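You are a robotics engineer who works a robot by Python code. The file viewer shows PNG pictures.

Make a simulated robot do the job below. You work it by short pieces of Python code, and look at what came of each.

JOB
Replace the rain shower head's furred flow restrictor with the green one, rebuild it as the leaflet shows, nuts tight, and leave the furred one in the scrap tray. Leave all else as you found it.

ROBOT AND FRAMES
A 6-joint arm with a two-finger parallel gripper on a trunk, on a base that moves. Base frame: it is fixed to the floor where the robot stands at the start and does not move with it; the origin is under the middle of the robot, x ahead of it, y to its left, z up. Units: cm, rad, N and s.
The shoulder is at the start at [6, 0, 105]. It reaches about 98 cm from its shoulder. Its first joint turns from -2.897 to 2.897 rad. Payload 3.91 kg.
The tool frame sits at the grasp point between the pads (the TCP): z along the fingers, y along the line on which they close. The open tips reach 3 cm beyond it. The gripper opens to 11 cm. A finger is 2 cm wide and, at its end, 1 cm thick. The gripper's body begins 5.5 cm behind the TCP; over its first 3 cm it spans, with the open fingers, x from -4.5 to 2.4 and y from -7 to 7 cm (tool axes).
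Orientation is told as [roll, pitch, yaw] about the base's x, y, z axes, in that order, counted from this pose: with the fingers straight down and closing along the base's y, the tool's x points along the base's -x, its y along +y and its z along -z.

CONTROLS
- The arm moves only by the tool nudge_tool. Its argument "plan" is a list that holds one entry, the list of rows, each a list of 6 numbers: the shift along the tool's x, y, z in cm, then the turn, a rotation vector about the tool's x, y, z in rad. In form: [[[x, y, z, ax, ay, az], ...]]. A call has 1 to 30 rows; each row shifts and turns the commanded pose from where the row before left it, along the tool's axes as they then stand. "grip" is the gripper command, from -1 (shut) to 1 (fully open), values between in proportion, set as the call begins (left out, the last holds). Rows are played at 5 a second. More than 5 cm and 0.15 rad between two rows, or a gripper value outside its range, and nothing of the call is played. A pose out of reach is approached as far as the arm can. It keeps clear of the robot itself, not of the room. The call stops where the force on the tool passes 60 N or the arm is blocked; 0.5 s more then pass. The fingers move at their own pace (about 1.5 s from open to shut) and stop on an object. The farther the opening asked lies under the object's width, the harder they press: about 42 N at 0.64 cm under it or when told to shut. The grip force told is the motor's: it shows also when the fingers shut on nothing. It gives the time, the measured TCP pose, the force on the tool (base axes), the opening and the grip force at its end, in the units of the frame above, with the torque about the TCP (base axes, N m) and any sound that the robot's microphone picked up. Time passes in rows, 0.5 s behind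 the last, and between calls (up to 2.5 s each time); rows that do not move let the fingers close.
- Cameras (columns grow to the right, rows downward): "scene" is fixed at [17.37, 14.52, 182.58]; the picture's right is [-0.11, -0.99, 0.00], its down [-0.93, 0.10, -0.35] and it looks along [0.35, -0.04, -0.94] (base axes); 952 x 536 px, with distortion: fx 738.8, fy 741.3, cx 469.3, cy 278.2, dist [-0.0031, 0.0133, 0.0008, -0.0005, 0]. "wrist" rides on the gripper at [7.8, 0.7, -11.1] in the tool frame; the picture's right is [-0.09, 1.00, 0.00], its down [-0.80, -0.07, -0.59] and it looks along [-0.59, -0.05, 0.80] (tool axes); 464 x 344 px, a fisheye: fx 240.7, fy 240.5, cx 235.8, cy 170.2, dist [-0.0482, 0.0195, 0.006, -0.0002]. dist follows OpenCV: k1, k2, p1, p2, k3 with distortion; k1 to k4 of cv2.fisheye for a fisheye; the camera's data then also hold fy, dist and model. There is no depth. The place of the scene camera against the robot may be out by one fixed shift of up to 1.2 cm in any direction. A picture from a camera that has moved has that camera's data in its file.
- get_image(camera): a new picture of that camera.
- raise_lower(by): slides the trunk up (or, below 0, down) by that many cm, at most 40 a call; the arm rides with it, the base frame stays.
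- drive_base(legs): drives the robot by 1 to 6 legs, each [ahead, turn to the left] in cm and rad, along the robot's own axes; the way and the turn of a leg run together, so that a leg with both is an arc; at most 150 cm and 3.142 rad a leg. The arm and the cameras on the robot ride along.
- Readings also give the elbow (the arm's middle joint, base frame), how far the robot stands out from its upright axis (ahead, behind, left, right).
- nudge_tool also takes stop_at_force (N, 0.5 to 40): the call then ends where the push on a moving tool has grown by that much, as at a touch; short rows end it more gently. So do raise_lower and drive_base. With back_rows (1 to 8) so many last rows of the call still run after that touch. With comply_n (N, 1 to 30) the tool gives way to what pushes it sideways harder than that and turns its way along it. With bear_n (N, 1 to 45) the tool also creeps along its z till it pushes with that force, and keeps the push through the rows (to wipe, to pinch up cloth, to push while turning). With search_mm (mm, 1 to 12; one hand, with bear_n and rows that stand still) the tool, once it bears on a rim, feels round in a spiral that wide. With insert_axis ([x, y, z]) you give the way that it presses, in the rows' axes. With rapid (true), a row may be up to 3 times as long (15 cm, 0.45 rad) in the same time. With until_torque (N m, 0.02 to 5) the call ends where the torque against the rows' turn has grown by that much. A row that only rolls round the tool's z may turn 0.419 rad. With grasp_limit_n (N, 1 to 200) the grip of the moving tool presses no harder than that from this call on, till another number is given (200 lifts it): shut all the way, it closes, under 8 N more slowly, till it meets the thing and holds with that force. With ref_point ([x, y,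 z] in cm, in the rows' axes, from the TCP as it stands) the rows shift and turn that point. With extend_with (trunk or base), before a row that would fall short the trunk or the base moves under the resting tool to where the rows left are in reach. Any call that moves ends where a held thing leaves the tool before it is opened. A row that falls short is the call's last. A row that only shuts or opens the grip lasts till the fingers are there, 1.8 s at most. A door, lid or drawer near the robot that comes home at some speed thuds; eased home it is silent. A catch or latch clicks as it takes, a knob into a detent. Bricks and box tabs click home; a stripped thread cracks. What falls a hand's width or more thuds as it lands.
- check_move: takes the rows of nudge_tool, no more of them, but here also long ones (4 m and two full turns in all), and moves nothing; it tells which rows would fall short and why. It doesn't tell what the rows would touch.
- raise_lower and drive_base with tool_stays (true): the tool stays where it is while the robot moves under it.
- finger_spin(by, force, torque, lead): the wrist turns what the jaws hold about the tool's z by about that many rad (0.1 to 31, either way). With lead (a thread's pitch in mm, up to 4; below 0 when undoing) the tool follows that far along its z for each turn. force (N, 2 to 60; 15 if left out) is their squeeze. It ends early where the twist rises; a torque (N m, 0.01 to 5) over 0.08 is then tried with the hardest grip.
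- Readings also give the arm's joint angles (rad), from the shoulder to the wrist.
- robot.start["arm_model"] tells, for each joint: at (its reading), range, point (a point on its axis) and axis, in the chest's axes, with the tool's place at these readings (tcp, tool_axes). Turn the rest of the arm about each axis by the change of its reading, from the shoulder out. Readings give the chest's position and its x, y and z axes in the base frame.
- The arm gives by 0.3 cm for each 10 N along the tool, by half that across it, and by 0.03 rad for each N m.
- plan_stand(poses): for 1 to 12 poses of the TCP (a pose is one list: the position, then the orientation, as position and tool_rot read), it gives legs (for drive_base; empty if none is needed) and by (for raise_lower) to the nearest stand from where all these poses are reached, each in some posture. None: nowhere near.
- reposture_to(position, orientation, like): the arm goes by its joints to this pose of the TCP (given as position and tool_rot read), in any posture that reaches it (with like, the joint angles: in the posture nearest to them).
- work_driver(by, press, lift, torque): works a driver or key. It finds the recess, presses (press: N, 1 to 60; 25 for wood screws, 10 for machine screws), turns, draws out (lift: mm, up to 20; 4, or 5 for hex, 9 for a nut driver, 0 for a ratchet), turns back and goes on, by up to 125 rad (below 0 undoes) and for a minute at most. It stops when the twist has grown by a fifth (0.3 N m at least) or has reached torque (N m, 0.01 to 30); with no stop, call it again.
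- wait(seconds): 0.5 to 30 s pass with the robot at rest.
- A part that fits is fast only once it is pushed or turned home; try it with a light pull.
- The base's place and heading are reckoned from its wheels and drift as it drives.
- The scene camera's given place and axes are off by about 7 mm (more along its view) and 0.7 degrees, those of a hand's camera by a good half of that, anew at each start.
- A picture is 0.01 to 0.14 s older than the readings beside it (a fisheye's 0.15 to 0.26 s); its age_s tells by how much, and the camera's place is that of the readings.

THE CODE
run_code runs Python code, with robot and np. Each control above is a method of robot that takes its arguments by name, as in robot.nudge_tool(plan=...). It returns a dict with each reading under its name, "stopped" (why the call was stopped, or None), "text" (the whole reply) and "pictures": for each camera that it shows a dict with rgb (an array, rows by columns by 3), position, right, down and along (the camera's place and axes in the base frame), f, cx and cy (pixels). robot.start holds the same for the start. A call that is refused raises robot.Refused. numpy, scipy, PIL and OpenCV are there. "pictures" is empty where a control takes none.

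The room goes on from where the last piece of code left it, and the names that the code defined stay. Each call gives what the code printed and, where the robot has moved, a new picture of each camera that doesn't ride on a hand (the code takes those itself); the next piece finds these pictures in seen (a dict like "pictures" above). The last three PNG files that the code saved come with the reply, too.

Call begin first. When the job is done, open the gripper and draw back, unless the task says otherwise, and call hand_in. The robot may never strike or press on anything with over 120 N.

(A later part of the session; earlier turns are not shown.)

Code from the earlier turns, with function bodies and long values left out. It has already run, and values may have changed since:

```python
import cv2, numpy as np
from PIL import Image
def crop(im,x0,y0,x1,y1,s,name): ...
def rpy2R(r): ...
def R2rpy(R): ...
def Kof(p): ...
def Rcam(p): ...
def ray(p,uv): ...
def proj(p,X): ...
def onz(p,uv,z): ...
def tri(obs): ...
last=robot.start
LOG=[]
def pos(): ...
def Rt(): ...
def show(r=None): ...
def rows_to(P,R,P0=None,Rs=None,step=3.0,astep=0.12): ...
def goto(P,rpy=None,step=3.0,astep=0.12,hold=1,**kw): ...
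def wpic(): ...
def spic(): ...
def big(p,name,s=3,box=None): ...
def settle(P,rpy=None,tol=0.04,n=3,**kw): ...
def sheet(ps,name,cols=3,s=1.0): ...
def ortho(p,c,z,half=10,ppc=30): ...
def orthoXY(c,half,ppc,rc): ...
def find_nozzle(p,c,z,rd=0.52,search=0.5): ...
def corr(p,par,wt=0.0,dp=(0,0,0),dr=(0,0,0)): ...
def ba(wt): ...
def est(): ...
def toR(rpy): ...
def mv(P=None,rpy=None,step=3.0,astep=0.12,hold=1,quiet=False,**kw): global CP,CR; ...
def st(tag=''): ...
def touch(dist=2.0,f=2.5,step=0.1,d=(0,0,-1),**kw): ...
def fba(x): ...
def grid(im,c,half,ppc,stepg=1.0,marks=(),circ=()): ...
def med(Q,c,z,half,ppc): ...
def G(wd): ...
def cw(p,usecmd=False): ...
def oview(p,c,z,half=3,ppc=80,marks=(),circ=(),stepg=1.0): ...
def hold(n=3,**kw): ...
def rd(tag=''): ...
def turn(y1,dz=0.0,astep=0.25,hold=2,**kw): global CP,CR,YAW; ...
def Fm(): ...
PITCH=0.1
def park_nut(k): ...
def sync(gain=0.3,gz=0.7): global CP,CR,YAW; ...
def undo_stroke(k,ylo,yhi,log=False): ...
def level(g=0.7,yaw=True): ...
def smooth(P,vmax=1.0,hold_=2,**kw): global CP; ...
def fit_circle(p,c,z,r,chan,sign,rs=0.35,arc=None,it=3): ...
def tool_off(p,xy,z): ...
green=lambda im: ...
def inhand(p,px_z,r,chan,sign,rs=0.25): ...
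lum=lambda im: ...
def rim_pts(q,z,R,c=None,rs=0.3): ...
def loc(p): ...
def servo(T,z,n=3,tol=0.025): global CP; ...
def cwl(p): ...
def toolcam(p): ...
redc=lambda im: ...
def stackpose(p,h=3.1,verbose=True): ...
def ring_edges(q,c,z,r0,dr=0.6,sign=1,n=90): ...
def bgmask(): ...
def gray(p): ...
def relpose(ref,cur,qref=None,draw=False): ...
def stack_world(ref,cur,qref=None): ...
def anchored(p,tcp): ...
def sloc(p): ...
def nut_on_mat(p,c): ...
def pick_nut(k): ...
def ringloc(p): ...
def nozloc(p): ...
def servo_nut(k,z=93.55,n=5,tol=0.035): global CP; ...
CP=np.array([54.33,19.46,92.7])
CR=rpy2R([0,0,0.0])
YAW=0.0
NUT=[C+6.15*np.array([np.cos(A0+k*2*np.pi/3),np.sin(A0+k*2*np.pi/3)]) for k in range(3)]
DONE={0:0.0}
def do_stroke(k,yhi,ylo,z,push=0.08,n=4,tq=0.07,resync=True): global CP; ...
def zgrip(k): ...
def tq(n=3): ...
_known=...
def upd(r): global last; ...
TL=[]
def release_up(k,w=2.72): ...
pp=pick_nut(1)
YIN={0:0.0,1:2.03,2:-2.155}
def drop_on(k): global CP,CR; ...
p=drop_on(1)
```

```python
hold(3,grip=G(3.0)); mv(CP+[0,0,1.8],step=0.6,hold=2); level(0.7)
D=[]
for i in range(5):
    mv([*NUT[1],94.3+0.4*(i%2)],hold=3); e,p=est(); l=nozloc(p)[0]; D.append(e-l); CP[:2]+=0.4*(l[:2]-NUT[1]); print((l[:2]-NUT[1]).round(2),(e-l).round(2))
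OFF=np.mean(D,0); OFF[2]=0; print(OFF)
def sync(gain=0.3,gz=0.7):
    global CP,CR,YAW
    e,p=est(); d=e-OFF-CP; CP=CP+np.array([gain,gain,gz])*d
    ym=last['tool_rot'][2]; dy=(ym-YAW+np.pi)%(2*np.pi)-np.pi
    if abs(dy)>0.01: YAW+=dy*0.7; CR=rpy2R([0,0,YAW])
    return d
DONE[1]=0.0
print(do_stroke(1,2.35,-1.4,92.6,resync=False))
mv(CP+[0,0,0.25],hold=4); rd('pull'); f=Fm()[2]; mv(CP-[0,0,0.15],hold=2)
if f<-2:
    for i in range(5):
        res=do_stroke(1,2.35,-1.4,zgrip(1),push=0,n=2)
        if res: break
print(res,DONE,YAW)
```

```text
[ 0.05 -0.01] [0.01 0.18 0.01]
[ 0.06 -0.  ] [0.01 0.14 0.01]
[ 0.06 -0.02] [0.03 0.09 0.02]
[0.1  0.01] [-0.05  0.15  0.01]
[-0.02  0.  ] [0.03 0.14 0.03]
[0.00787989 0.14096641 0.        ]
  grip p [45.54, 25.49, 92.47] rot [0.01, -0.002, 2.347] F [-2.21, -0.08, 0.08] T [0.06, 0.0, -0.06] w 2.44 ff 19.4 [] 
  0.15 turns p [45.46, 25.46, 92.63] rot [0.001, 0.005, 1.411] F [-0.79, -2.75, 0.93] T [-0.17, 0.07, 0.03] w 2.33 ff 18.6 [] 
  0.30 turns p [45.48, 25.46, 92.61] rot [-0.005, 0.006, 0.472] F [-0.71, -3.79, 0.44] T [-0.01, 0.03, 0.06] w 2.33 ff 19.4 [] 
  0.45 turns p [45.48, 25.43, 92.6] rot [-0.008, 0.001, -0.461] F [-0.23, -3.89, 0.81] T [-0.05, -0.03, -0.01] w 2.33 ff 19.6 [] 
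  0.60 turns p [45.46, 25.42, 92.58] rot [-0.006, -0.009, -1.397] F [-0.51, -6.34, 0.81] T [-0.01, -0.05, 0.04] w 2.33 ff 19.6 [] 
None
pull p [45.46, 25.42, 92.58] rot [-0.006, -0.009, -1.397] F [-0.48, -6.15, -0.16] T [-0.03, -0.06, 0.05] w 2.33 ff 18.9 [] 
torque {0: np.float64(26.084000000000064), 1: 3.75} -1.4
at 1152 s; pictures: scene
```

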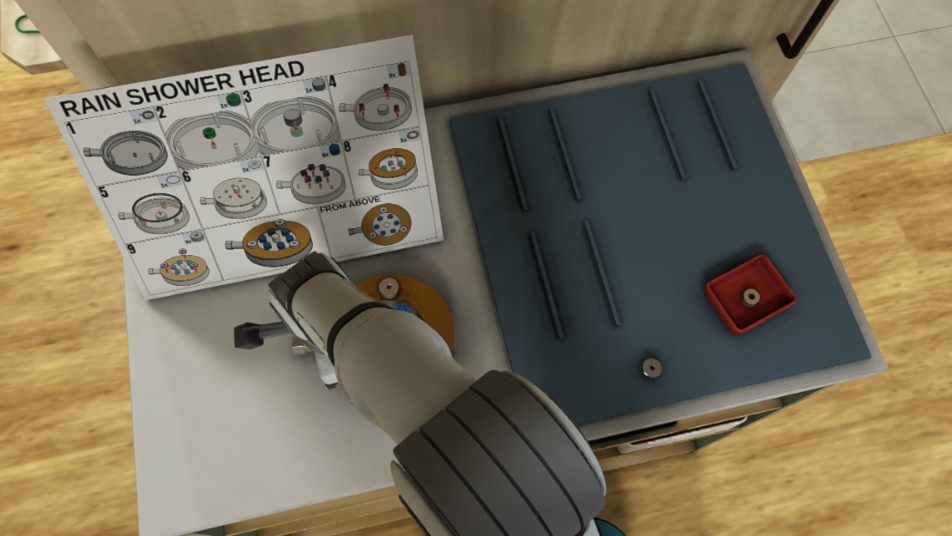

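```python
mv(CP+[0,-0.09,0],hold=3); rd()
CP[1]=NUT[1][1]; OFF[1]-=0.05
for i in range(4):
    mv(CP+[0,0,0.1],hold=4); rd('pull')
    if Fm()[2]<-3.5: break
mv(CP-[0,0,0.1],hold=2); rd()
```

```text
p [45.47, 25.42, 92.58] rot [-0.007, -0.008, -1.4] F [-0.42, -2.76, -0.12] T [-0.18, 0.08, 0.0] w 2.33 ff 18.9 [] 
pull p [45.47, 25.41, 92.59] rot [-0.008, -0.006, -1.4] F [-2.99, 0.79, 0.07] T [-0.08, 0.11, -0.02] w 2.33 ff 19.2 [] 
pull p [45.47, 25.41, 92.59] rot [-0.007, -0.005, -1.398] F [-0.9, -0.45, -3.77] T [-0.11, 0.1, -0.02] w 2.33 ff 19.3 [] 
 p [45.47, 25.41, 92.59] rot [-0.007, -0.005, -1.398] F [-1.25, -0.19, -0.34] T [-0.04, 0.04, -0.02] w 2.33 ff 18.9 []
at 1157 s; pictures: scene
```

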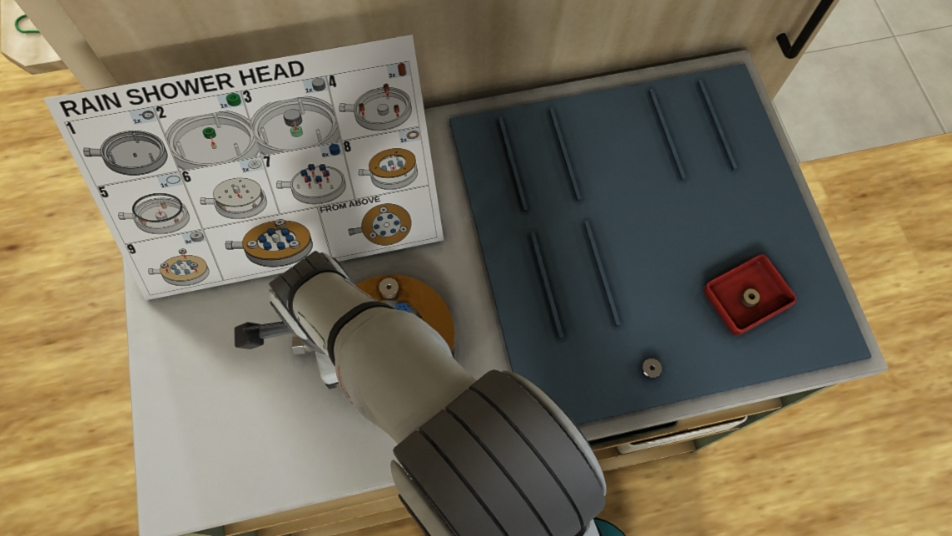

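```python
def do_stroke(k,yhi,ylo,z,push=0.0,n=2,tq=0.08,resync=True):
    global CP
    if resync:
        hold(2,grip=G(2.95)); mv([*NUT[k],z+1.75],step=0.9,hold=2); sync(0.2,0.6); level(0.5,yaw=False)
    turn(yhi,astep=0.4,hold=2); sync(0.15,0.4)
    r=mv([*NUT[k],z],step=0.45,hold=1,stop_at_force=5)
    if r['stopped']: return 'blocked'
    hold(7,grip=-1,grasp_limit_n=22); rd('  grip')
    if push: mv(CP-[0,0,push],hold=1)
    for i in range(n):
        y0=YAW; y1=yhi+(ylo-yhi)*(i+1)/n
        r=turn(y1,dz=PITCH*(y1-y0)/6.283,astep=0.14,hold=2,until_torque=tq); DONE[k]+=y0-YAW; rd('  %.2f turns'%(DONE[k]/6.283))
        if r['stopped'] or r['torque'][2]>0.12: return 'torque'
    return None
for i in range(5):
    res=do_stroke(1,2.35,-1.4,zgrip(1))
    if res: break
print(res,DONE,YAW)
```

```text
grip p [45.52, 25.49, 92.56] rot [0.0, 0.001, 2.352] F [-0.07, 0.06, 0.64] T [0.0, -0.02, 0.01] w 2.44 ff 19.8 [] 
  0.90 turns p [45.38, 25.37, 92.45] rot [-0.004, 0.004, 0.478] F [-0.9, 0.3, -0.11] T [-0.01, 0.0, -0.02] w 2.44 ff 19.5 [] 
  1.19 turns p [45.4, 25.42, 92.43] rot [0.0, 0.001, -1.394] F [-0.9, -0.17, -0.04] T [0.01, 0.0, -0.04] w 2.43 ff 19.2 [] 
  grip p [45.55, 25.36, 92.31] rot [-0.001, 0.0, 2.354] F [-0.3, 0.12, 0.51] T [-0.03, 0.02, 0.04] w 2.52 ff 20.2 [] 
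  1.49 turns p [45.5, 25.39, 92.29] rot [-0.005, 0.005, 0.476] F [-0.48, -3.44, 0.02] T [-0.04, 0.01, 0.02] w 2.52 ff 20.7 [] 
  1.79 turns p [45.46, 25.47, 92.34] rot [-0.001, -0.001, -1.395] F [-0.86, -0.41, -0.1] T [-0.01, 0.0, -0.02] w 2.52 ff 20.3 [] 
  grip p [45.46, 25.41, 92.47] rot [0.0, 0.003, 2.353] F [0.01, 0.25, -0.18] T [0.04, 0.01, -0.03] w 2.51 ff 19.0 [] 
  2.09 turns p [45.51, 25.5, 92.37] rot [-0.001, -0.007, 0.481] F [2.23, 2.25, 0.01] T [0.03, 0.0, 0.03] w 2.51 ff 19.3 [] 
  2.39 turns p [45.38, 25.34, 92.36] rot [0.001, -0.003, -1.392] F [2.51, -1.32, 0.21] T [-0.01, -0.04, 0.03] w 2.5 ff 18.2 [] 
  grip p [45.61, 25.4, 92.3] rot [0.001, 0.002, 2.357] F [-0.69, -0.75, 0.41] T [-0.02, -0.01, 0.04] w 2.33 ff 20.7 [] 
  2.69 turns p [45.38, 25.48, 92.25] rot [0.0, 0.004, 0.484] F [-0.72, -0.18, -0.65] T [-0.01, 0.03, 0.0] w 2.33 ff 21.2 [] 
  2.98 turns p [45.42, 25.53, 92.23] rot [-0.004, 0.001, -1.392] F [-0.73, 2.71, 0.0] T [-0.02, 0.04, 0.02] w 2.32 ff 20.4 [] 
  grip p [45.53, 25.35, 92.56] rot [0.0, 0.001, 2.36] F [1.93, -0.02, 0.6] T [-0.08, 0.04, 0.0] w 2.42 ff 19.5 [] 
  3.28 turns p [45.45, 25.29, 92.28] rot [0.0, 0.0, 0.475] F [-0.72, -0.07, 0.73] T [0.0, -0.01, -0.01] w 2.41 ff 18.8 [] 
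  3.58 turns p [45.59, 25.41, 92.31] rot [0.0, -0.003, -1.395] F [-1.26, -0.15, 0.21] T [-0.03, -0.04, 0.01] w 2.34 ff 18.8 [] 
None {0: np.float64(26.084000000000064), 1: 22.5084} -1.4
at 1234 s; pictures: scene
```

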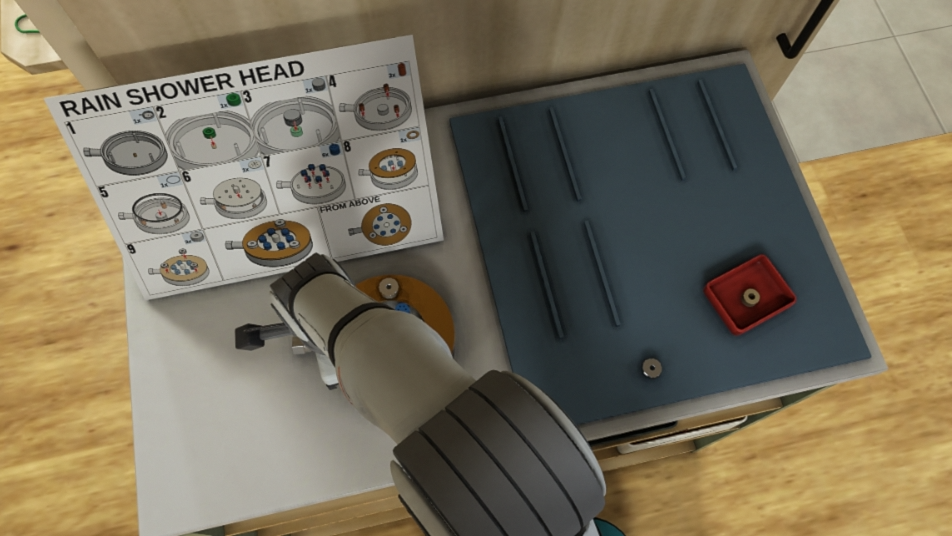

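```python
def regrip(k,y,z,w=2.9,lim=30):
    hold(2,grip=G(w)); mv([*NUT[k],z+1.75],step=0.9,hold=2); sync(0.2,0.6); level(0.5,yaw=False)
    turn(y,astep=0.4,hold=2); sync(0.15,0.4)
    r=mv([*NUT[k],z],step=0.45,hold=1,stop_at_force=5); assert not r['stopped']
    hold(7,grip=-1,grasp_limit_n=lim); rd('  grip')
def snug(k,ymin,tmax,dy=0.12,nrep=3):
    TL=[];hi=0
    while YAW-dy>=ymin:
        turn(YAW-dy,dz=-PITCH*dy/6.283,astep=0.06,hold=1); DONE[k]+=dy; t=tq(nrep); TL.append((round(float(DONE[k]/6.283),2),round(t,3),last['width']))
        hi=hi+1 if t>tmax else 0
        if hi>=2 or t>tmax+0.04: break
    print(TL); rd()
regrip(1,-1.4+5*np.pi/4,92.25)
snug(1,-1.45,0.085)
```

```text
grip p [45.6, 25.28, 92.25] rot [0.004, 0.0, 2.532] F [-0.22, -0.2, 0.46] T [0.0, -0.01, -0.02] w 2.31 ff 26.1 [] 
[(3.6, 0.003, 2.31), (3.62, 0.03, 2.31), (3.64, 0.027, 2.31), (3.66, 0.037, 2.31), (3.68, 0.017, 2.31), (3.7, 0.007, 2.31), (3.72, 0.027, 2.31), (3.74, 0.01, 2.31), (3.75, 0.017, 2.31), (3.77, 0.043, 2.31), (3.79, 0.027, 2.31), (3.81, 0.027, 2.31), (3.83, 0.047, 2.31), (3.85, 0.047, 2.31), (3.87, 0.04, 2.31), (3.89, 0.04, 2.31), (3.91, 0.067, 2.31), (3.93, 0.07, 2.31), (3.95, 0.09, 2.31), (3.96, 0.073, 2.31), (3.98, 0.08, 2.31), (4.0, 0.1, 2.31), (4.02, 0.093, 2.31)]
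 p [45.39, 25.6, 92.23] rot [0.006, 0.002, -0.232] F [-3.91, 2.57, -0.07] T [0.08, -0.02, 0.08] w 2.31 ff 26.3 []
at 1276 s; pictures: scene
```

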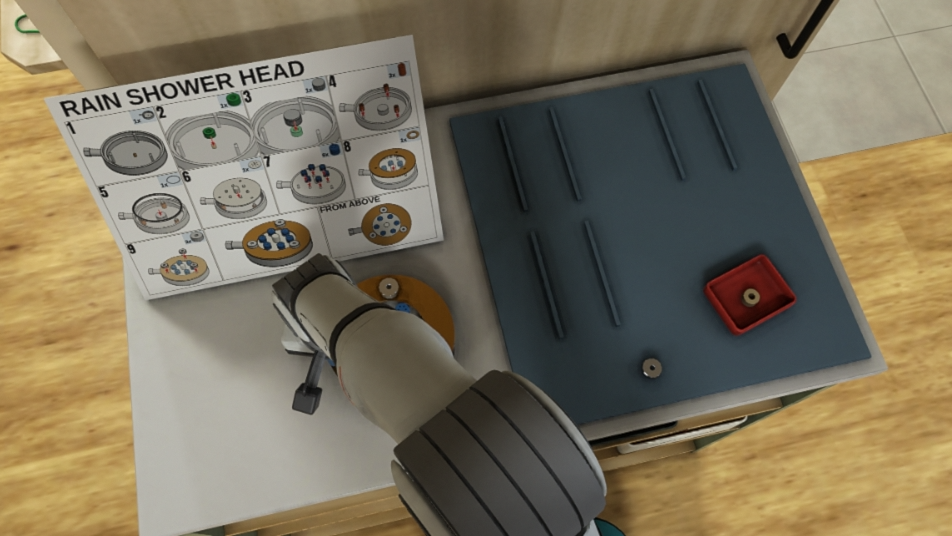

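```python
FLAT={0:-0.93,1:YAW}
release_up(1); st()
OFF[:]=0
pp=pick_nut(2)
mv([*NUT[2],97.5],hold=1); turn(YIN[2],astep=0.3); mv([*NUT[2],94.3],hold=2); sync(0.4); level(0.6)
p=servo_nut(2)
sheet([oview(toolcam(q),[0,0],100-1.9,2,130,marks=[(0,0)],circ=[(0,0,1.25),(0,0,.35)],stepg=.5) for q in (pp,p)],'a.png',2); big(p,'b.png',2)
```

```text
cmd [45.54 25.33 94.28] err [0.03 0.1  0.03] rot [-0.002, 0.001, -0.232] F [-0.04, 0.16, -0.21] T [-0.01, 0.0, -0.02] w 2.74 ff 0.1 
nut at [ 40.45 -13.97] 1.28 0.014
picked cmd [ 40.45 -13.97  89.15] err [ 0.01  0.02 -0.21] rot [0.0, 0.002, -0.001] F [0.16, -0.02, 0.05] T [-0.02, -0.01, 0.01] w 2.47 ff 19.7 
  noz [ 0.043 -0.06 ] 4 ring [ 0.06 -0.04] est [0.1  0.04] 93.47
  noz [ 0.036 -0.07 ] 4 ring [ 0.05 -0.04] est [-0.01 -0.01] 93.55
  noz [-0.046 -0.057] 4 ring [-0.04 -0.04] est [-0.07  0.03] 93.43
  noz [0.002 0.071] 4 ring [0.01 0.1 ] est [-0.02 -0.01] 93.53
  noz [-0.002 -0.035] 4 ring [ 0.01 -0.01] est [0.04 0.02] 93.37
at 1312 s; pictures: scene, a.png, b.png
```

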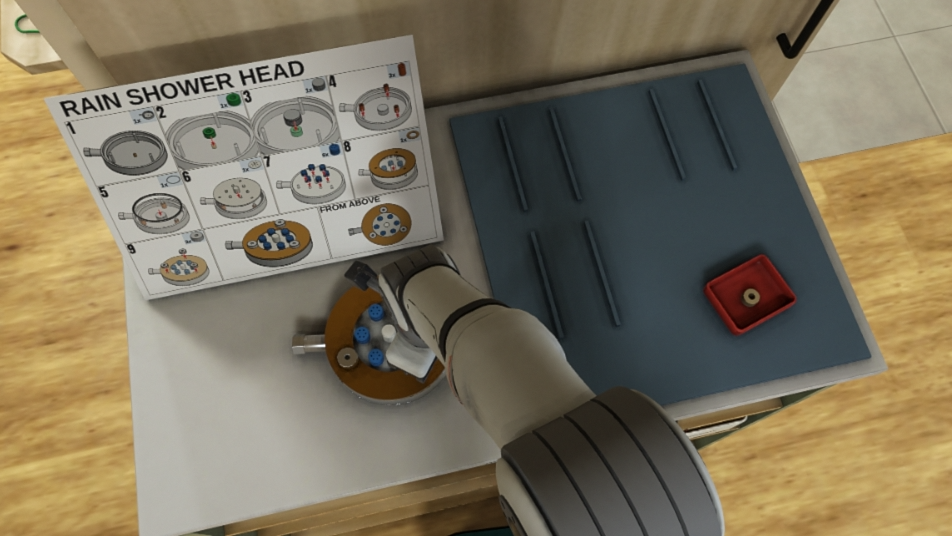

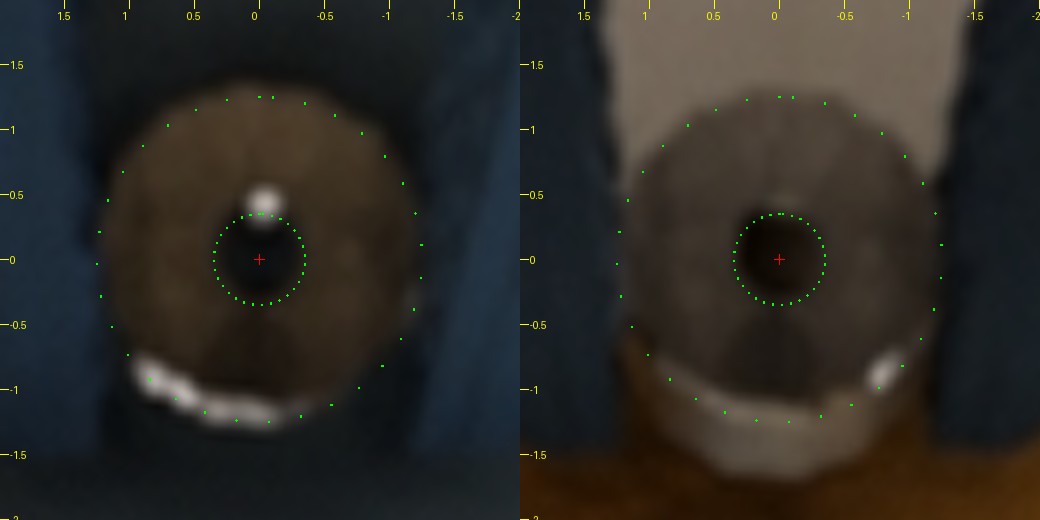

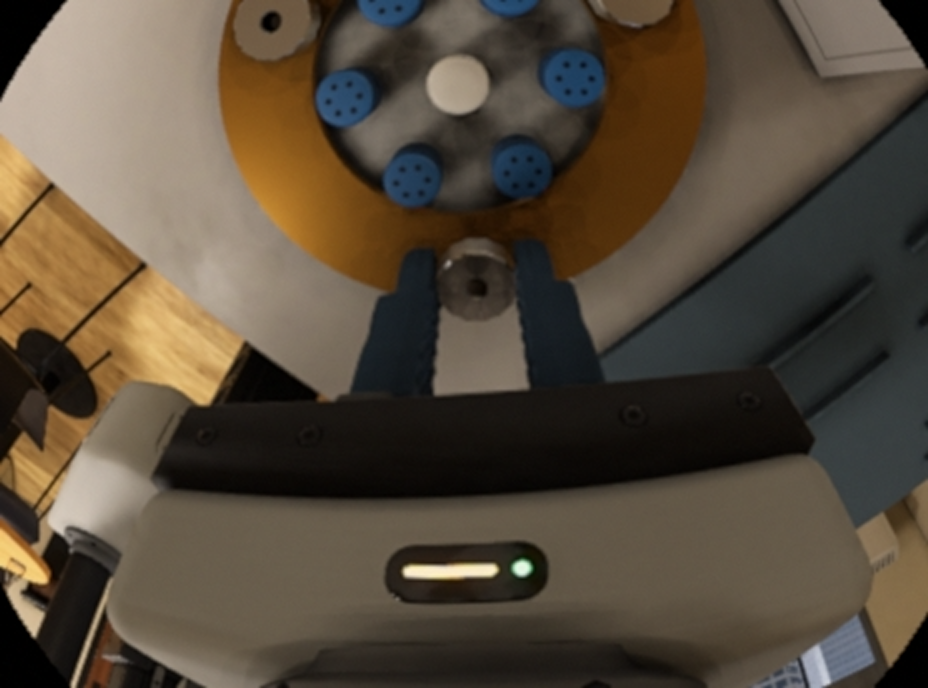

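```python
mv(CP+[0.03,0.06,0],hold=2)
e=touch(1.4,f=3,step=0.07); p=wpic(); l=nozloc(p)[0]; print((l-[*NUT[2],0]).round(3))
if e[2]>92.76:
    r=upd(robot.nudge_tool(plan=[[[0.]*6]*5],bear_n=5,search_mm=2)); rd(); p=wpic(); l=nozloc(p)[0]; print((l-[*NUT[2],0]).round(3))
    CP=np.r_[l[:2],est()[0][2]]
big(p,'b.png',5,(150,80,330,200)); st()
```

```text
touch True [44.82 14.83 92.93] F [0.5, -2.2, -1.1] T [-0.02, 0.0, -0.04] w 2.47
[-0.007  0.047 92.94 ]
   !! ['the tool went since the first touch: [0.0, -0.21, -0.06]']
 p [44.85, 14.62, 92.35] rot [-0.008, 0.013, -2.122] F [-0.11, 0.74, 3.33] T [-0.01, -0.05, 0.01] w 2.33 ff 20.9 [] 
[ 0.03  -0.1   92.376]
 cmd [44.91 14.6  92.36] err [-0.04 -0.01  0.  ] rot [-0.008, 0.013, -2.122] F [-0.11, 0.74, 3.33] T [-0.01, -0.05, 0.01] w 2.33 ff 20.9
at 1332 s; pictures: scene, b.png
```

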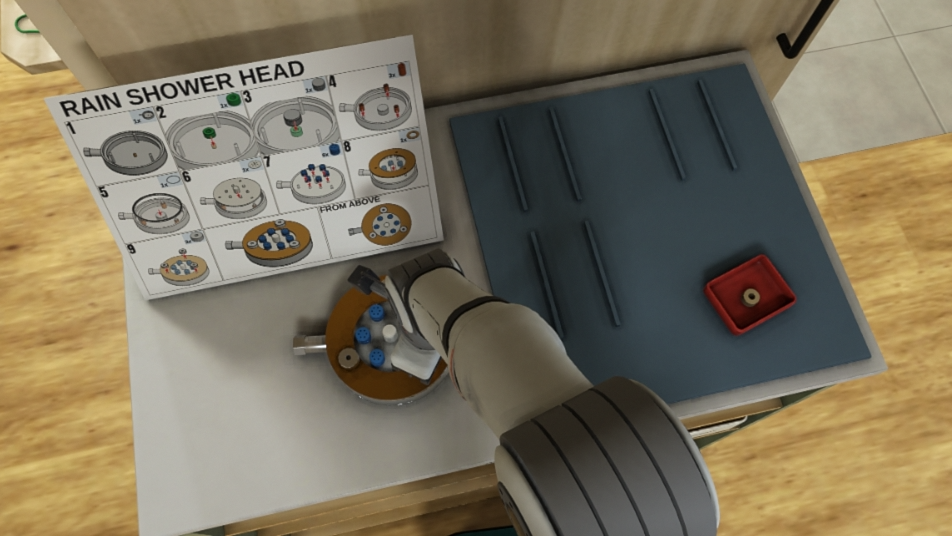

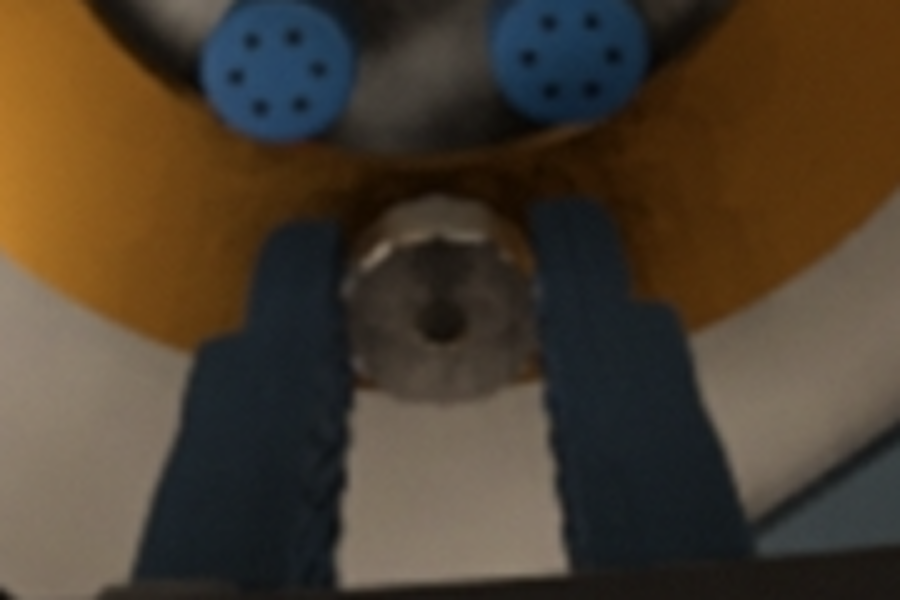

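```python
CR=Rt(); YAW=last['tool_rot'][2]
hold(3,grip=G(3.0)); mv(CP+[0,0,1.9],step=0.6,hold=2); mv(None,[0,0,YAW],hold=2); level(0.7); level(0.5); st()
def reloc(k,n=5):
    global OFF
    D=[]
    for i in range(n):
        mv([*NUT[k],94.3+0.4*(i%2)],hold=3); e,p=est(); l=nozloc(p)[0]; D.append(e-l); CP[:2]+=0.4*(l[:2]-NUT[k]); CP[2]+=0.4*(e[2]-CP[2]); print((l[:2]-NUT[k]).round(2),(e-l).round(2))
    OFF=np.mean(D,0); OFF[2]=0; print('OFF',OFF); return p
p=reloc(2)
Image.fromarray(oview(p,NUT[2]+OFF[:2],90.75,2.5,120,marks=[NUT[2]+OFF[:2]],circ=[(*(NUT[2]+OFF[:2]),1.25)])).save('a.png'); big(p,'b.png',2)
```

```text
cmd [44.91 14.6  94.26] err [-0.12  0.18  0.12] rot [-0.001, 0.001, -2.12] F [-0.24, 0.14, -0.03] T [-0.01, 0.02, 0.01] w 3.04 ff 0.1 
[-0.04  0.19] [-0.04 -0.05 -0.  ]
[-0.05  0.06] [ 0.02 -0.04 -0.  ]
[-0.03  0.06] [-0.07 -0.04 -0.01]
[-0.01 -0.  ] [-0.09 -0.08 -0.01]
[-0.11  0.01] [-0.03 -0.05 -0.  ]
OFF [-0.04186683 -0.05076398  0.        ]
at 1342 s; pictures: scene, a.png, b.png
```

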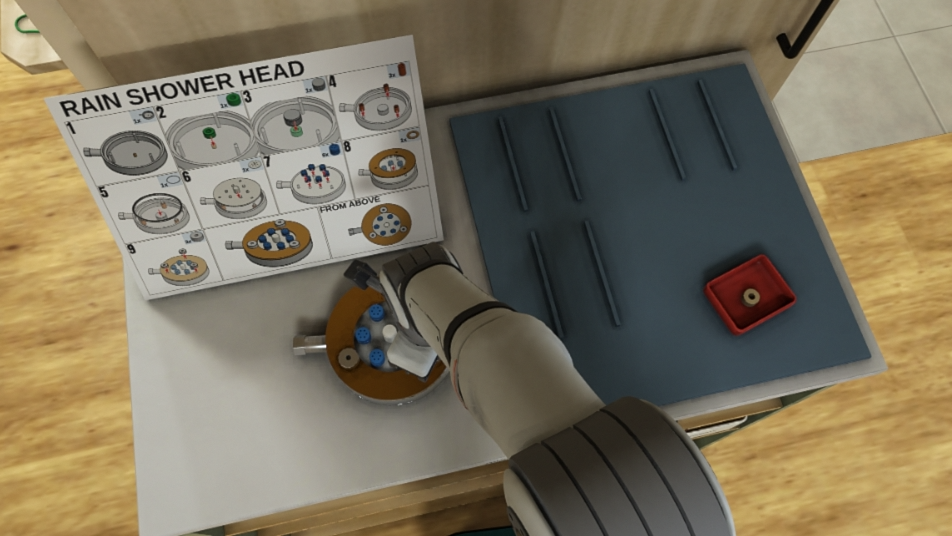

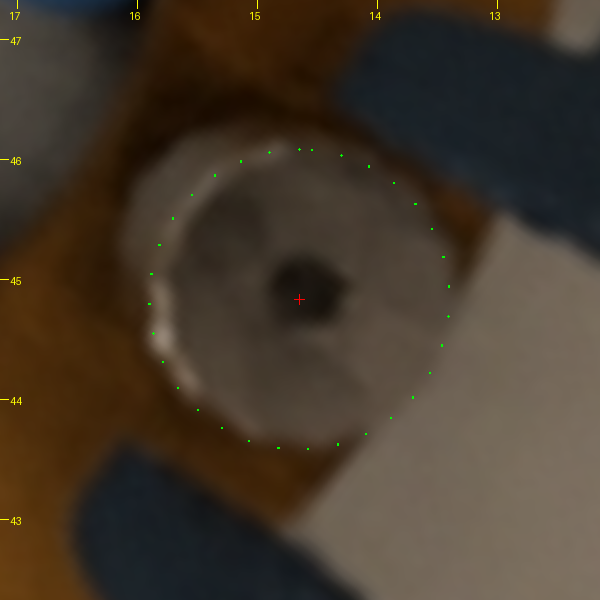

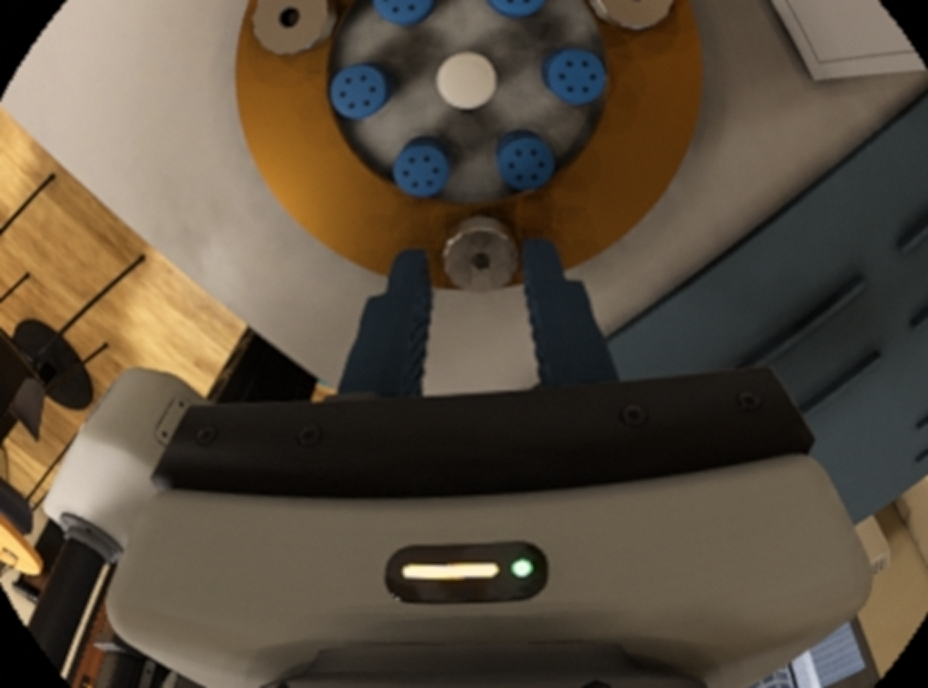

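```python
OFF[:2]+=[0.05,-0.05]; CP[:2]-=[0.05,-0.05]
DONE[2]=0.0
# flats lay at yaw -2.122
YH2=-2.122+np.pi+0.0; YL2=YH2-np.pi*1.0-0.35
print(do_stroke(2,YH2,YL2,92.6,push=0.08,n=4,resync=False))
ok=False
for i in range(6):
    mv(CP+[0,0,0.1],hold=4); rd('pull')
    if Fm()[2]<-3: ok=True; break
mv(CP-[0,0,0.1],hold=2); rd(); print(ok)
```

```text
grip p [44.96, 14.57, 92.54] rot [0.003, -0.002, 1.009] F [-0.09, 0.14, 0.48] T [-0.02, -0.02, 0.04] w 2.35 ff 19.7 [] 
  0.14 turns p [44.97, 14.54, 92.53] rot [0.003, 0.0, 0.14] F [0.15, -0.8, 0.42] T [0.0, 0.03, 0.0] w 2.35 ff 20.7 [] 
  0.28 turns p [44.96, 14.53, 92.51] rot [0.002, -0.002, -0.736] F [2.66, -3.66, 0.91] T [-0.04, 0.01, -0.01] w 2.35 ff 20.5 [] 
  0.42 turns p [44.95, 14.52, 92.49] rot [-0.005, -0.004, -1.607] F [-0.81, -3.11, 0.31] T [-0.01, 0.06, 0.03] w 2.35 ff 20.4 [] 
  0.56 turns p [44.77, 14.52, 92.54] rot [-0.001, -0.007, -2.476] F [-0.19, -3.47, 0.4] T [0.0, -0.02, 0.05] w 2.35 ff 19.4 [] 
None
pull p [44.78, 14.52, 92.54] rot [-0.003, -0.007, -2.476] F [-2.47, -3.3, 0.0] T [0.04, 0.05, 0.02] w 2.35 ff 20.3 [] 
pull p [44.77, 14.52, 92.54] rot [-0.001, -0.006, -2.48] F [-2.21, -2.86, -2.43] T [0.0, 0.17, 0.03] w 2.35 ff 19.8 [] 
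pull p [44.77, 14.52, 92.54] rot [-0.001, -0.005, -2.481] F [-1.95, -2.68, -4.66] T [0.02, 0.1, 0.05] w 2.35 ff 20.0 [] 
 p [44.77, 14.52, 92.54] rot [-0.001, -0.005, -2.481] F [-1.94, -2.34, -2.73] T [0.07, 0.12, -0.01] w 2.35 ff 20.9 [] 
True
at 1359 s; pictures: scene
```

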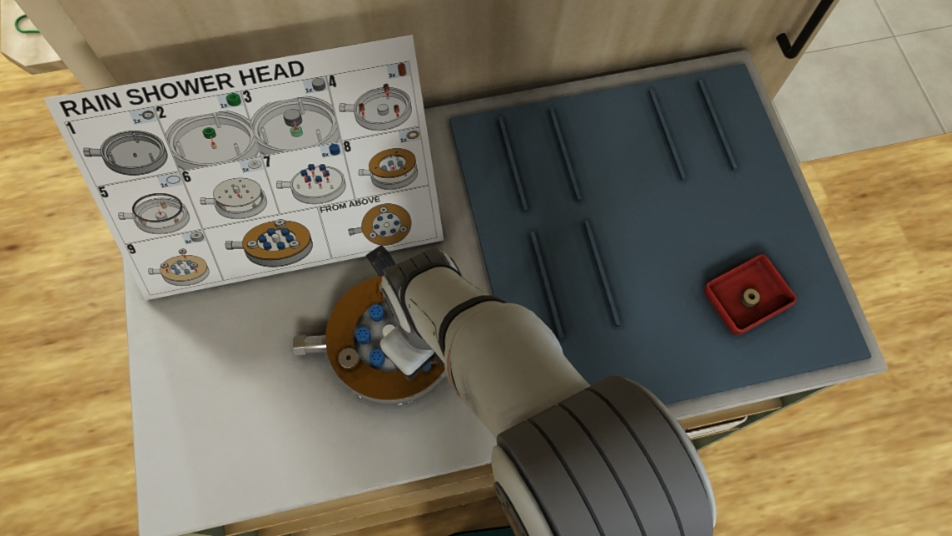

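```python
OFF[1]-=0.04; CP[1]+=0.04
YL2=-2.475; YH2=YL2+5*np.pi/4
for i in range(5):
    res=do_stroke(2,YH2,YL2,zgrip(2))
    if res: break
print(res,DONE,YAW)
if not res:
    regrip(2,YH2,92.25)
    snug(2,-2.45,0.085)
```

```text
grip p [44.72, 14.52, 92.4] rot [0.001, 0.002, 1.448] F [-0.03, -0.04, 0.54] T [0.02, -0.02, -0.03] w 2.33 ff 19.8 [] 
  0.87 turns p [44.71, 14.54, 92.37] rot [0.0, 0.003, -0.517] F [-2.96, 0.16, -0.14] T [0.03, 0.01, 0.03] w 2.33 ff 20.4 [] 
  1.18 turns p [44.88, 14.58, 92.47] rot [-0.001, 0.002, -2.479] F [-3.44, 0.02, -0.34] T [0.03, -0.08, 0.03] w 2.33 ff 20.1 [] 
  grip p [44.65, 14.46, 92.55] rot [-0.004, -0.003, 1.448] F [-0.59, -0.01, 0.58] T [0.03, 0.0, 0.04] w 2.35 ff 20.4 [] 
  1.49 turns p [44.75, 14.66, 92.46] rot [-0.003, 0.002, -0.513] F [-4.74, 1.28, 0.44] T [-0.02, 0.01, 0.01] w 2.35 ff 19.9 [] 
  1.81 turns p [44.92, 14.64, 92.42] rot [0.0, 0.003, -2.479] F [-0.45, 1.77, -0.15] T [-0.02, 0.03, 0.03] w 2.35 ff 19.3 [] 
  grip p [44.9, 14.52, 92.48] rot [0.002, 0.0, 1.446] F [-0.56, -0.03, 0.4] T [-0.01, 0.0, -0.03] w 2.35 ff 19.9 [] 
  2.12 turns p [44.89, 14.52, 92.45] rot [0.002, 0.0, -0.518] F [-0.5, 0.1, -0.06] T [0.01, -0.05, 0.0] w 2.35 ff 20.3 [] 
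  2.43 turns p [44.89, 14.62, 92.52] rot [0.0, -0.001, -2.483] F [-2.97, 0.52, -0.27] T [0.01, -0.01, 0.06] w 2.35 ff 20.7 [] 
  grip p [44.88, 14.4, 92.48] rot [0.003, 0.001, 1.45] F [-0.32, -0.17, 0.46] T [-0.02, -0.03, -0.02] w 2.34 ff 20.2 [] 
  2.74 turns p [44.78, 14.72, 92.33] rot [0.002, 0.002, -0.519] F [-3.25, 3.46, 0.4] T [-0.02, -0.05, 0.05] w 2.34 ff 19.9 [] 
  3.06 turns p [45.0, 14.68, 92.3] rot [0.004, 0.003, -2.48] F [2.06, 2.74, 0.29] T [-0.01, 0.02, 0.02] w 2.34 ff 20.1 [] 
  grip p [44.97, 14.52, 92.3] rot [-0.002, 0.001, 1.446] F [-0.18, -0.13, 0.45] T [0.0, 0.0, 0.01] w 2.34 ff 19.8 [] 
  3.37 turns p [44.82, 14.47, 92.39] rot [-0.002, 0.003, -0.516] F [-0.06, 0.15, 0.92] T [0.01, 0.02, 0.0] w 2.34 ff 19.7 [] 
  3.68 turns p [44.79, 14.46, 92.35] rot [-0.001, 0.002, -2.478] F [-0.9, 3.06, 0.2] T [-0.02, 0.05, 0.02] w 2.34 ff 20.2 [] 
None {0: np.float64(26.084000000000064), 1: 25.268400000000025, 2: 23.126546738526002} -2.475
  grip p [44.96, 14.57, 92.35] rot [0.002, 0.003, 1.448] F [-0.4, 0.06, 0.41] T [-0.04, -0.01, 0.0] w 2.33 ff 27.1 [] 
[(3.7, -0.01, 2.33), (3.72, 0.013, 2.33), (3.74, 0.027, 2.33), (3.76, 0.027, 2.33), (3.78, 0.03, 2.33), (3.8, 0.043, 2.33), (3.81, 0.043, 2.33), (3.83, 0.043, 2.33), (3.85, 0.057, 2.33), (3.87, 0.07, 2.33), (3.89, 0.07, 2.33), (3.91, 0.063, 2.33), (3.93, 0.067, 2.33), (3.95, 0.083, 2.33), (3.97, 0.087, 2.33), (3.99, 0.09, 2.33)]
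 p [44.89, 14.48, 92.2] rot [-0.001, -0.001, -0.475] F [0.27, -0.66, 0.52] T [0.0, 0.01, 0.09] w 2.33 ff 27.3 []
at 1469 s; pictures: scene
```

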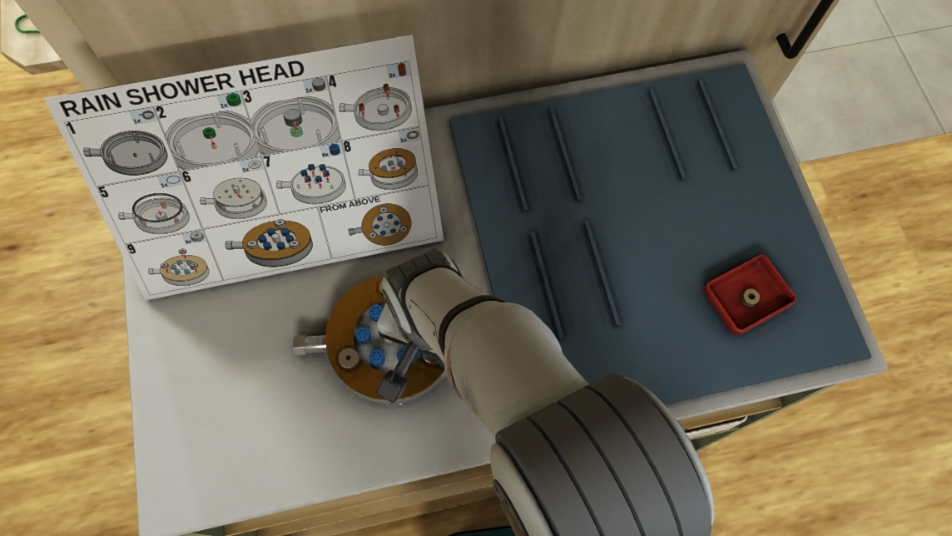

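```python
snug(2,-1.75,0.125,dy=0.05,nrep=4)
```

```text
[(3.99, 0.085, 2.33), (4.0, 0.077, 2.33), (4.01, 0.072, 2.33), (4.02, 0.06, 2.33), (4.03, 0.085, 2.33), (4.03, 0.092, 2.33), (4.04, 0.083, 2.33), (4.05, 0.092, 2.33), (4.06, 0.087, 2.33), (4.07, 0.077, 2.33), (4.07, 0.098, 2.33), (4.08, 0.105, 2.33), (4.09, 0.103, 2.33), (4.1, 0.117, 2.33), (4.11, 0.1, 2.33), (4.11, 0.11, 2.33), (4.12, 0.13, 2.33), (4.13, 0.11, 2.33), (4.14, 0.142, 2.33), (4.15, 0.127, 2.33)]
 p [44.79, 14.5, 92.22] rot [-0.004, -0.006, -1.467] F [-0.45, -3.28, 0.3] T [0.0, -0.08, 0.08] w 2.33 ff 27.0 []
at 1497 s; pictures: scene
```

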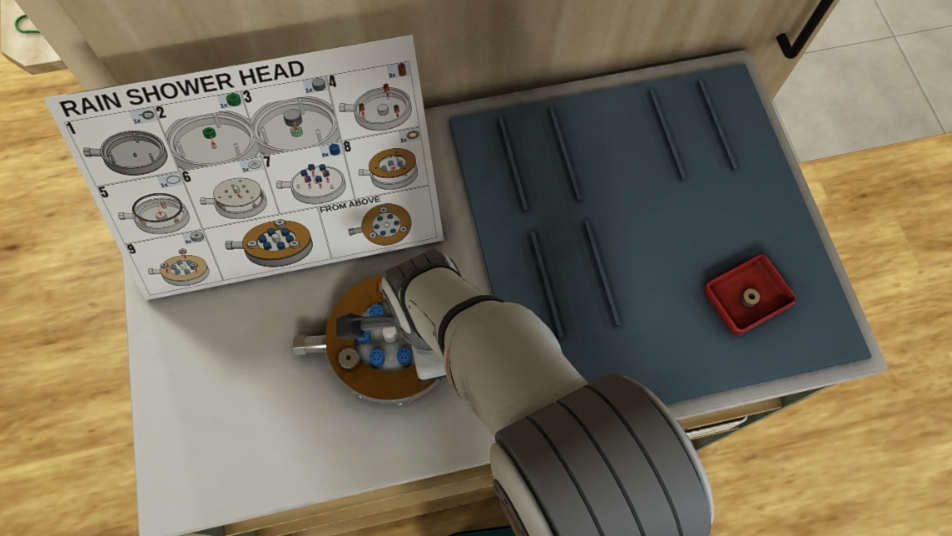

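```python
y_end=YAW; A=[];B=[]
for i in range(6):
    turn(YAW+0.05,hold=1); A.append(round(tq(4),3))
for i in range(6):
    turn(YAW-0.05,hold=1); B.append(round(tq(4),3))
print(A,B)
snug(2,-2.0,0.135,dy=0.05,nrep=4); print(YAW)
```

```text
[-0.077, -0.068, -0.098, -0.085, -0.068, -0.062] [0.108, 0.115, 0.113, 0.11, 0.132, 0.095]
[(4.15, 0.128, 2.33), (4.16, 0.098, 2.33), (4.17, 0.13, 2.33), (4.18, 0.12, 2.33), (4.19, 0.105, 2.33), (4.19, 0.133, 2.33), (4.2, 0.128, 2.33), (4.21, 0.138, 2.33), (4.22, 0.16, 2.33)]
 p [44.77, 14.52, 92.21] rot [-0.004, -0.008, -1.917] F [-1.16, -3.49, -0.12] T [0.01, -0.02, 0.1] w 2.33 ff 27.2 [] 
-1.9180091830127601
at 1527 s; pictures: scene
```

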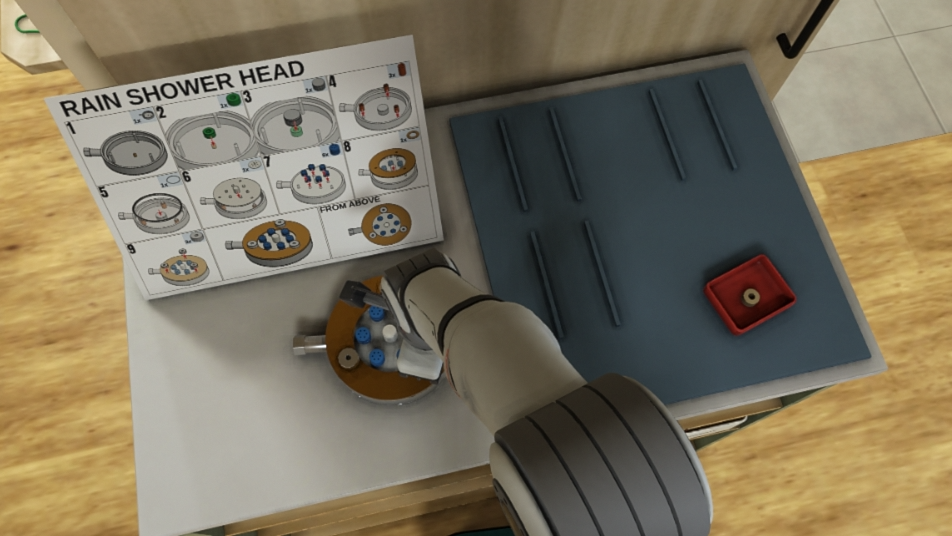

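```python
def finish(k,ymin,target=0.148,dy=0.06):
    TL=[]
    while YAW-dy>=ymin:
        turn(YAW-dy,dz=-PITCH*dy/6.283,astep=0.06,hold=1); DONE[k]+=dy; t=tq(4); TL.append(t)
        if (len(TL)>=3 and np.mean(TL[-3:])>target) or t>0.2: break
    print(k,'turns',round(DONE[k]/6.283,2),'yaw',round(YAW,2),np.round(TL,3).tolist(),last['width']); rd()
finish(2,-2.45); FLAT[2]=YAW
release_up(2)
mv([CP[0],CP[1],96.5],hold=0); turn(YIN[0],astep=0.35); mv([*NUT[0],96.5],hold=1,grip=G(3.2))
p=reloc(0)
Image.fromarray(oview(p,NUT[0]+OFF[:2],90.3,2.5,120,marks=[NUT[0]+OFF[:2]],circ=[(*(NUT[0]+OFF[:2]),1.25)])).save('a.png')
```

```text
2 turns 4.27 yaw -2.28 [0.12, 0.125, 0.14, 0.14, 0.162, 0.152] 2.33
 p [44.84, 14.46, 92.22] rot [-0.002, -0.008, -2.282] F [-3.48, 0.32, 0.06] T [0.01, -0.06, 0.1] w 2.33 ff 27.3 [] 
[-0.04 -0.11] [ 0.18  0.   -0.01]
[0.01 0.02] [-0.03 -0.06 -0.01]
[ 0.   -0.09] [ 0.   -0.02 -0.01]
[ 0.02 -0.08] [-0.   -0.03 -0.01]
[ 0.03 -0.08] [-0.03 -0.07 -0.  ]
OFF [ 0.02460676 -0.0343716   0.        ]
at 1549 s; pictures: scene, a.png
```

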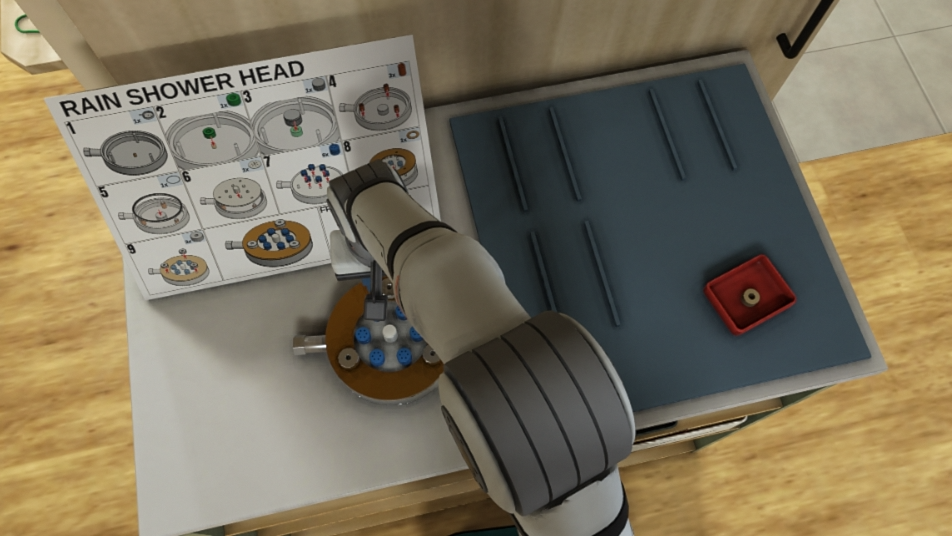

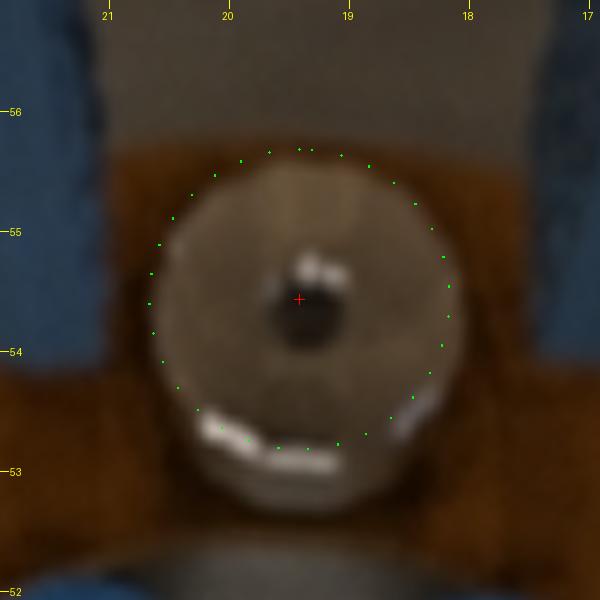

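```python
OFF[:2]=[-0.03,-0.07]
regrip(0,FLAT[0]+5*np.pi/4,92.25)
finish(0,0.6,dy=0.08); FLAT[0]=YAW
release_up(0)
mv([CP[0],CP[1],96.5],hold=0); turn(YIN[1],astep=0.35); mv([*NUT[1],96.5],hold=1,grip=G(3.2))
p=reloc(1)
Image.fromarray(oview(p,NUT[1]+OFF[:2],90.3,2.5,120,marks=[NUT[1]+OFF[:2]],circ=[(*(NUT[1]+OFF[:2]),1.25)])).save('a.png')
```

```text
grip p [54.35, 19.41, 92.24] rot [0.002, 0.003, 2.994] F [1.72, -0.06, 0.05] T [-0.03, -0.01, 0.01] w 2.33 ff 27.3 [] 
0 turns 4.29 yaw 2.12 [0.095, 0.088, 0.1, 0.11, 0.11, 0.103, 0.152, 0.112, 0.122, 0.178, 0.162] 2.33
 p [54.37, 19.43, 92.24] rot [-0.001, 0.005, 2.121] F [-1.08, 0.14, 0.14] T [0.0, -0.01, 0.08] w 2.33 ff 26.5 [] 
[-0.03 -0.14] [-0.03  0.11  0.01]
[0.02 0.01] [0.01 0.08 0.02]
[ 0.03 -0.11] [ 0.1  -0.05  0.01]
[-0.07 -0.1 ] [0.02 0.02 0.01]
[-0.05 -0.01] [-0.11  0.06 -0.  ]
OFF [-0.00266135  0.04396212  0.        ]
at 1584 s; pictures: scene, a.png
```

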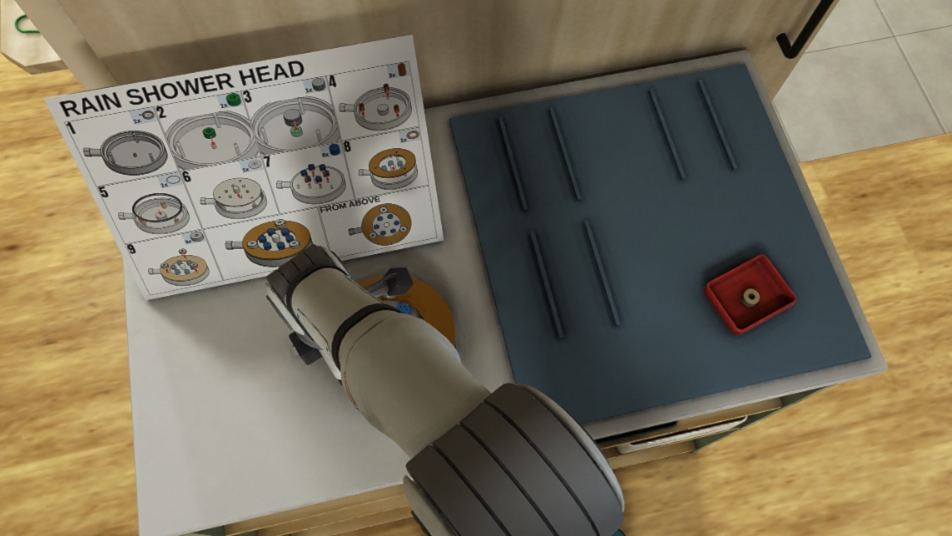

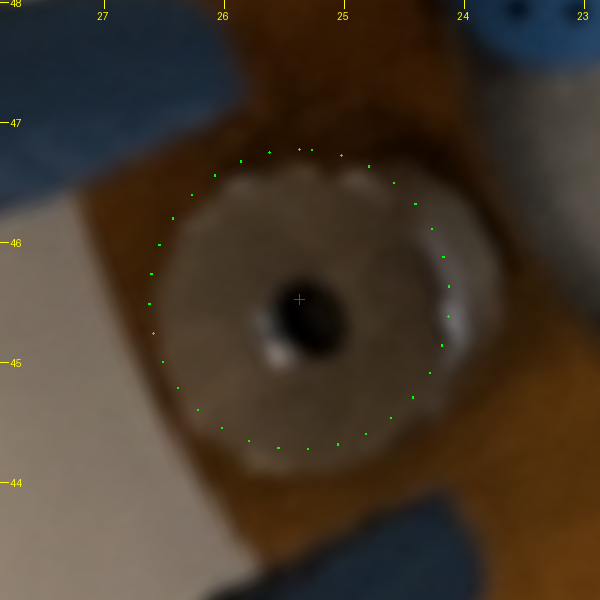

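```python
OFF[:2]+=[-0.05,-0.07]; CP[:2]+=[0.03,0.05]
regrip(1,FLAT[1]+3*np.pi/4,92.25)
finish(1,-0.7,dy=0.08); FLAT[1]=YAW
release_up(1); st()
```

```text
grip p [45.45, 25.32, 92.24] rot [0.004, 0.001, 2.125] F [-2.29, -0.25, -0.01] T [-0.05, 0.16, 0.06] w 2.35 ff 26.4 [] 
1 turns 4.28 yaw 0.52 [0.062, 0.075, 0.07, 0.082, 0.062, 0.065, 0.098, 0.115, 0.082, 0.098, 0.098, 0.102, 0.11, 0.112, 0.123, 0.113, 0.115, 0.172, 0.12, 0.158] 2.35
 p [45.5, 25.3, 92.23] rot [0.004, 0.002, 0.53] F [-0.61, -3.8, -0.14] T [0.02, 0.05, 0.1] w 2.35 ff 26.9 [] 
 cmd [45.54 25.34 94.11] err [-0.02  0.05  0.11] rot [-0.001, -0.006, 0.529] F [0.46, 0.26, -0.3] T [0.0, 0.01, -0.01] w 2.71 ff 0.1
at 1626 s; pictures: scene
```

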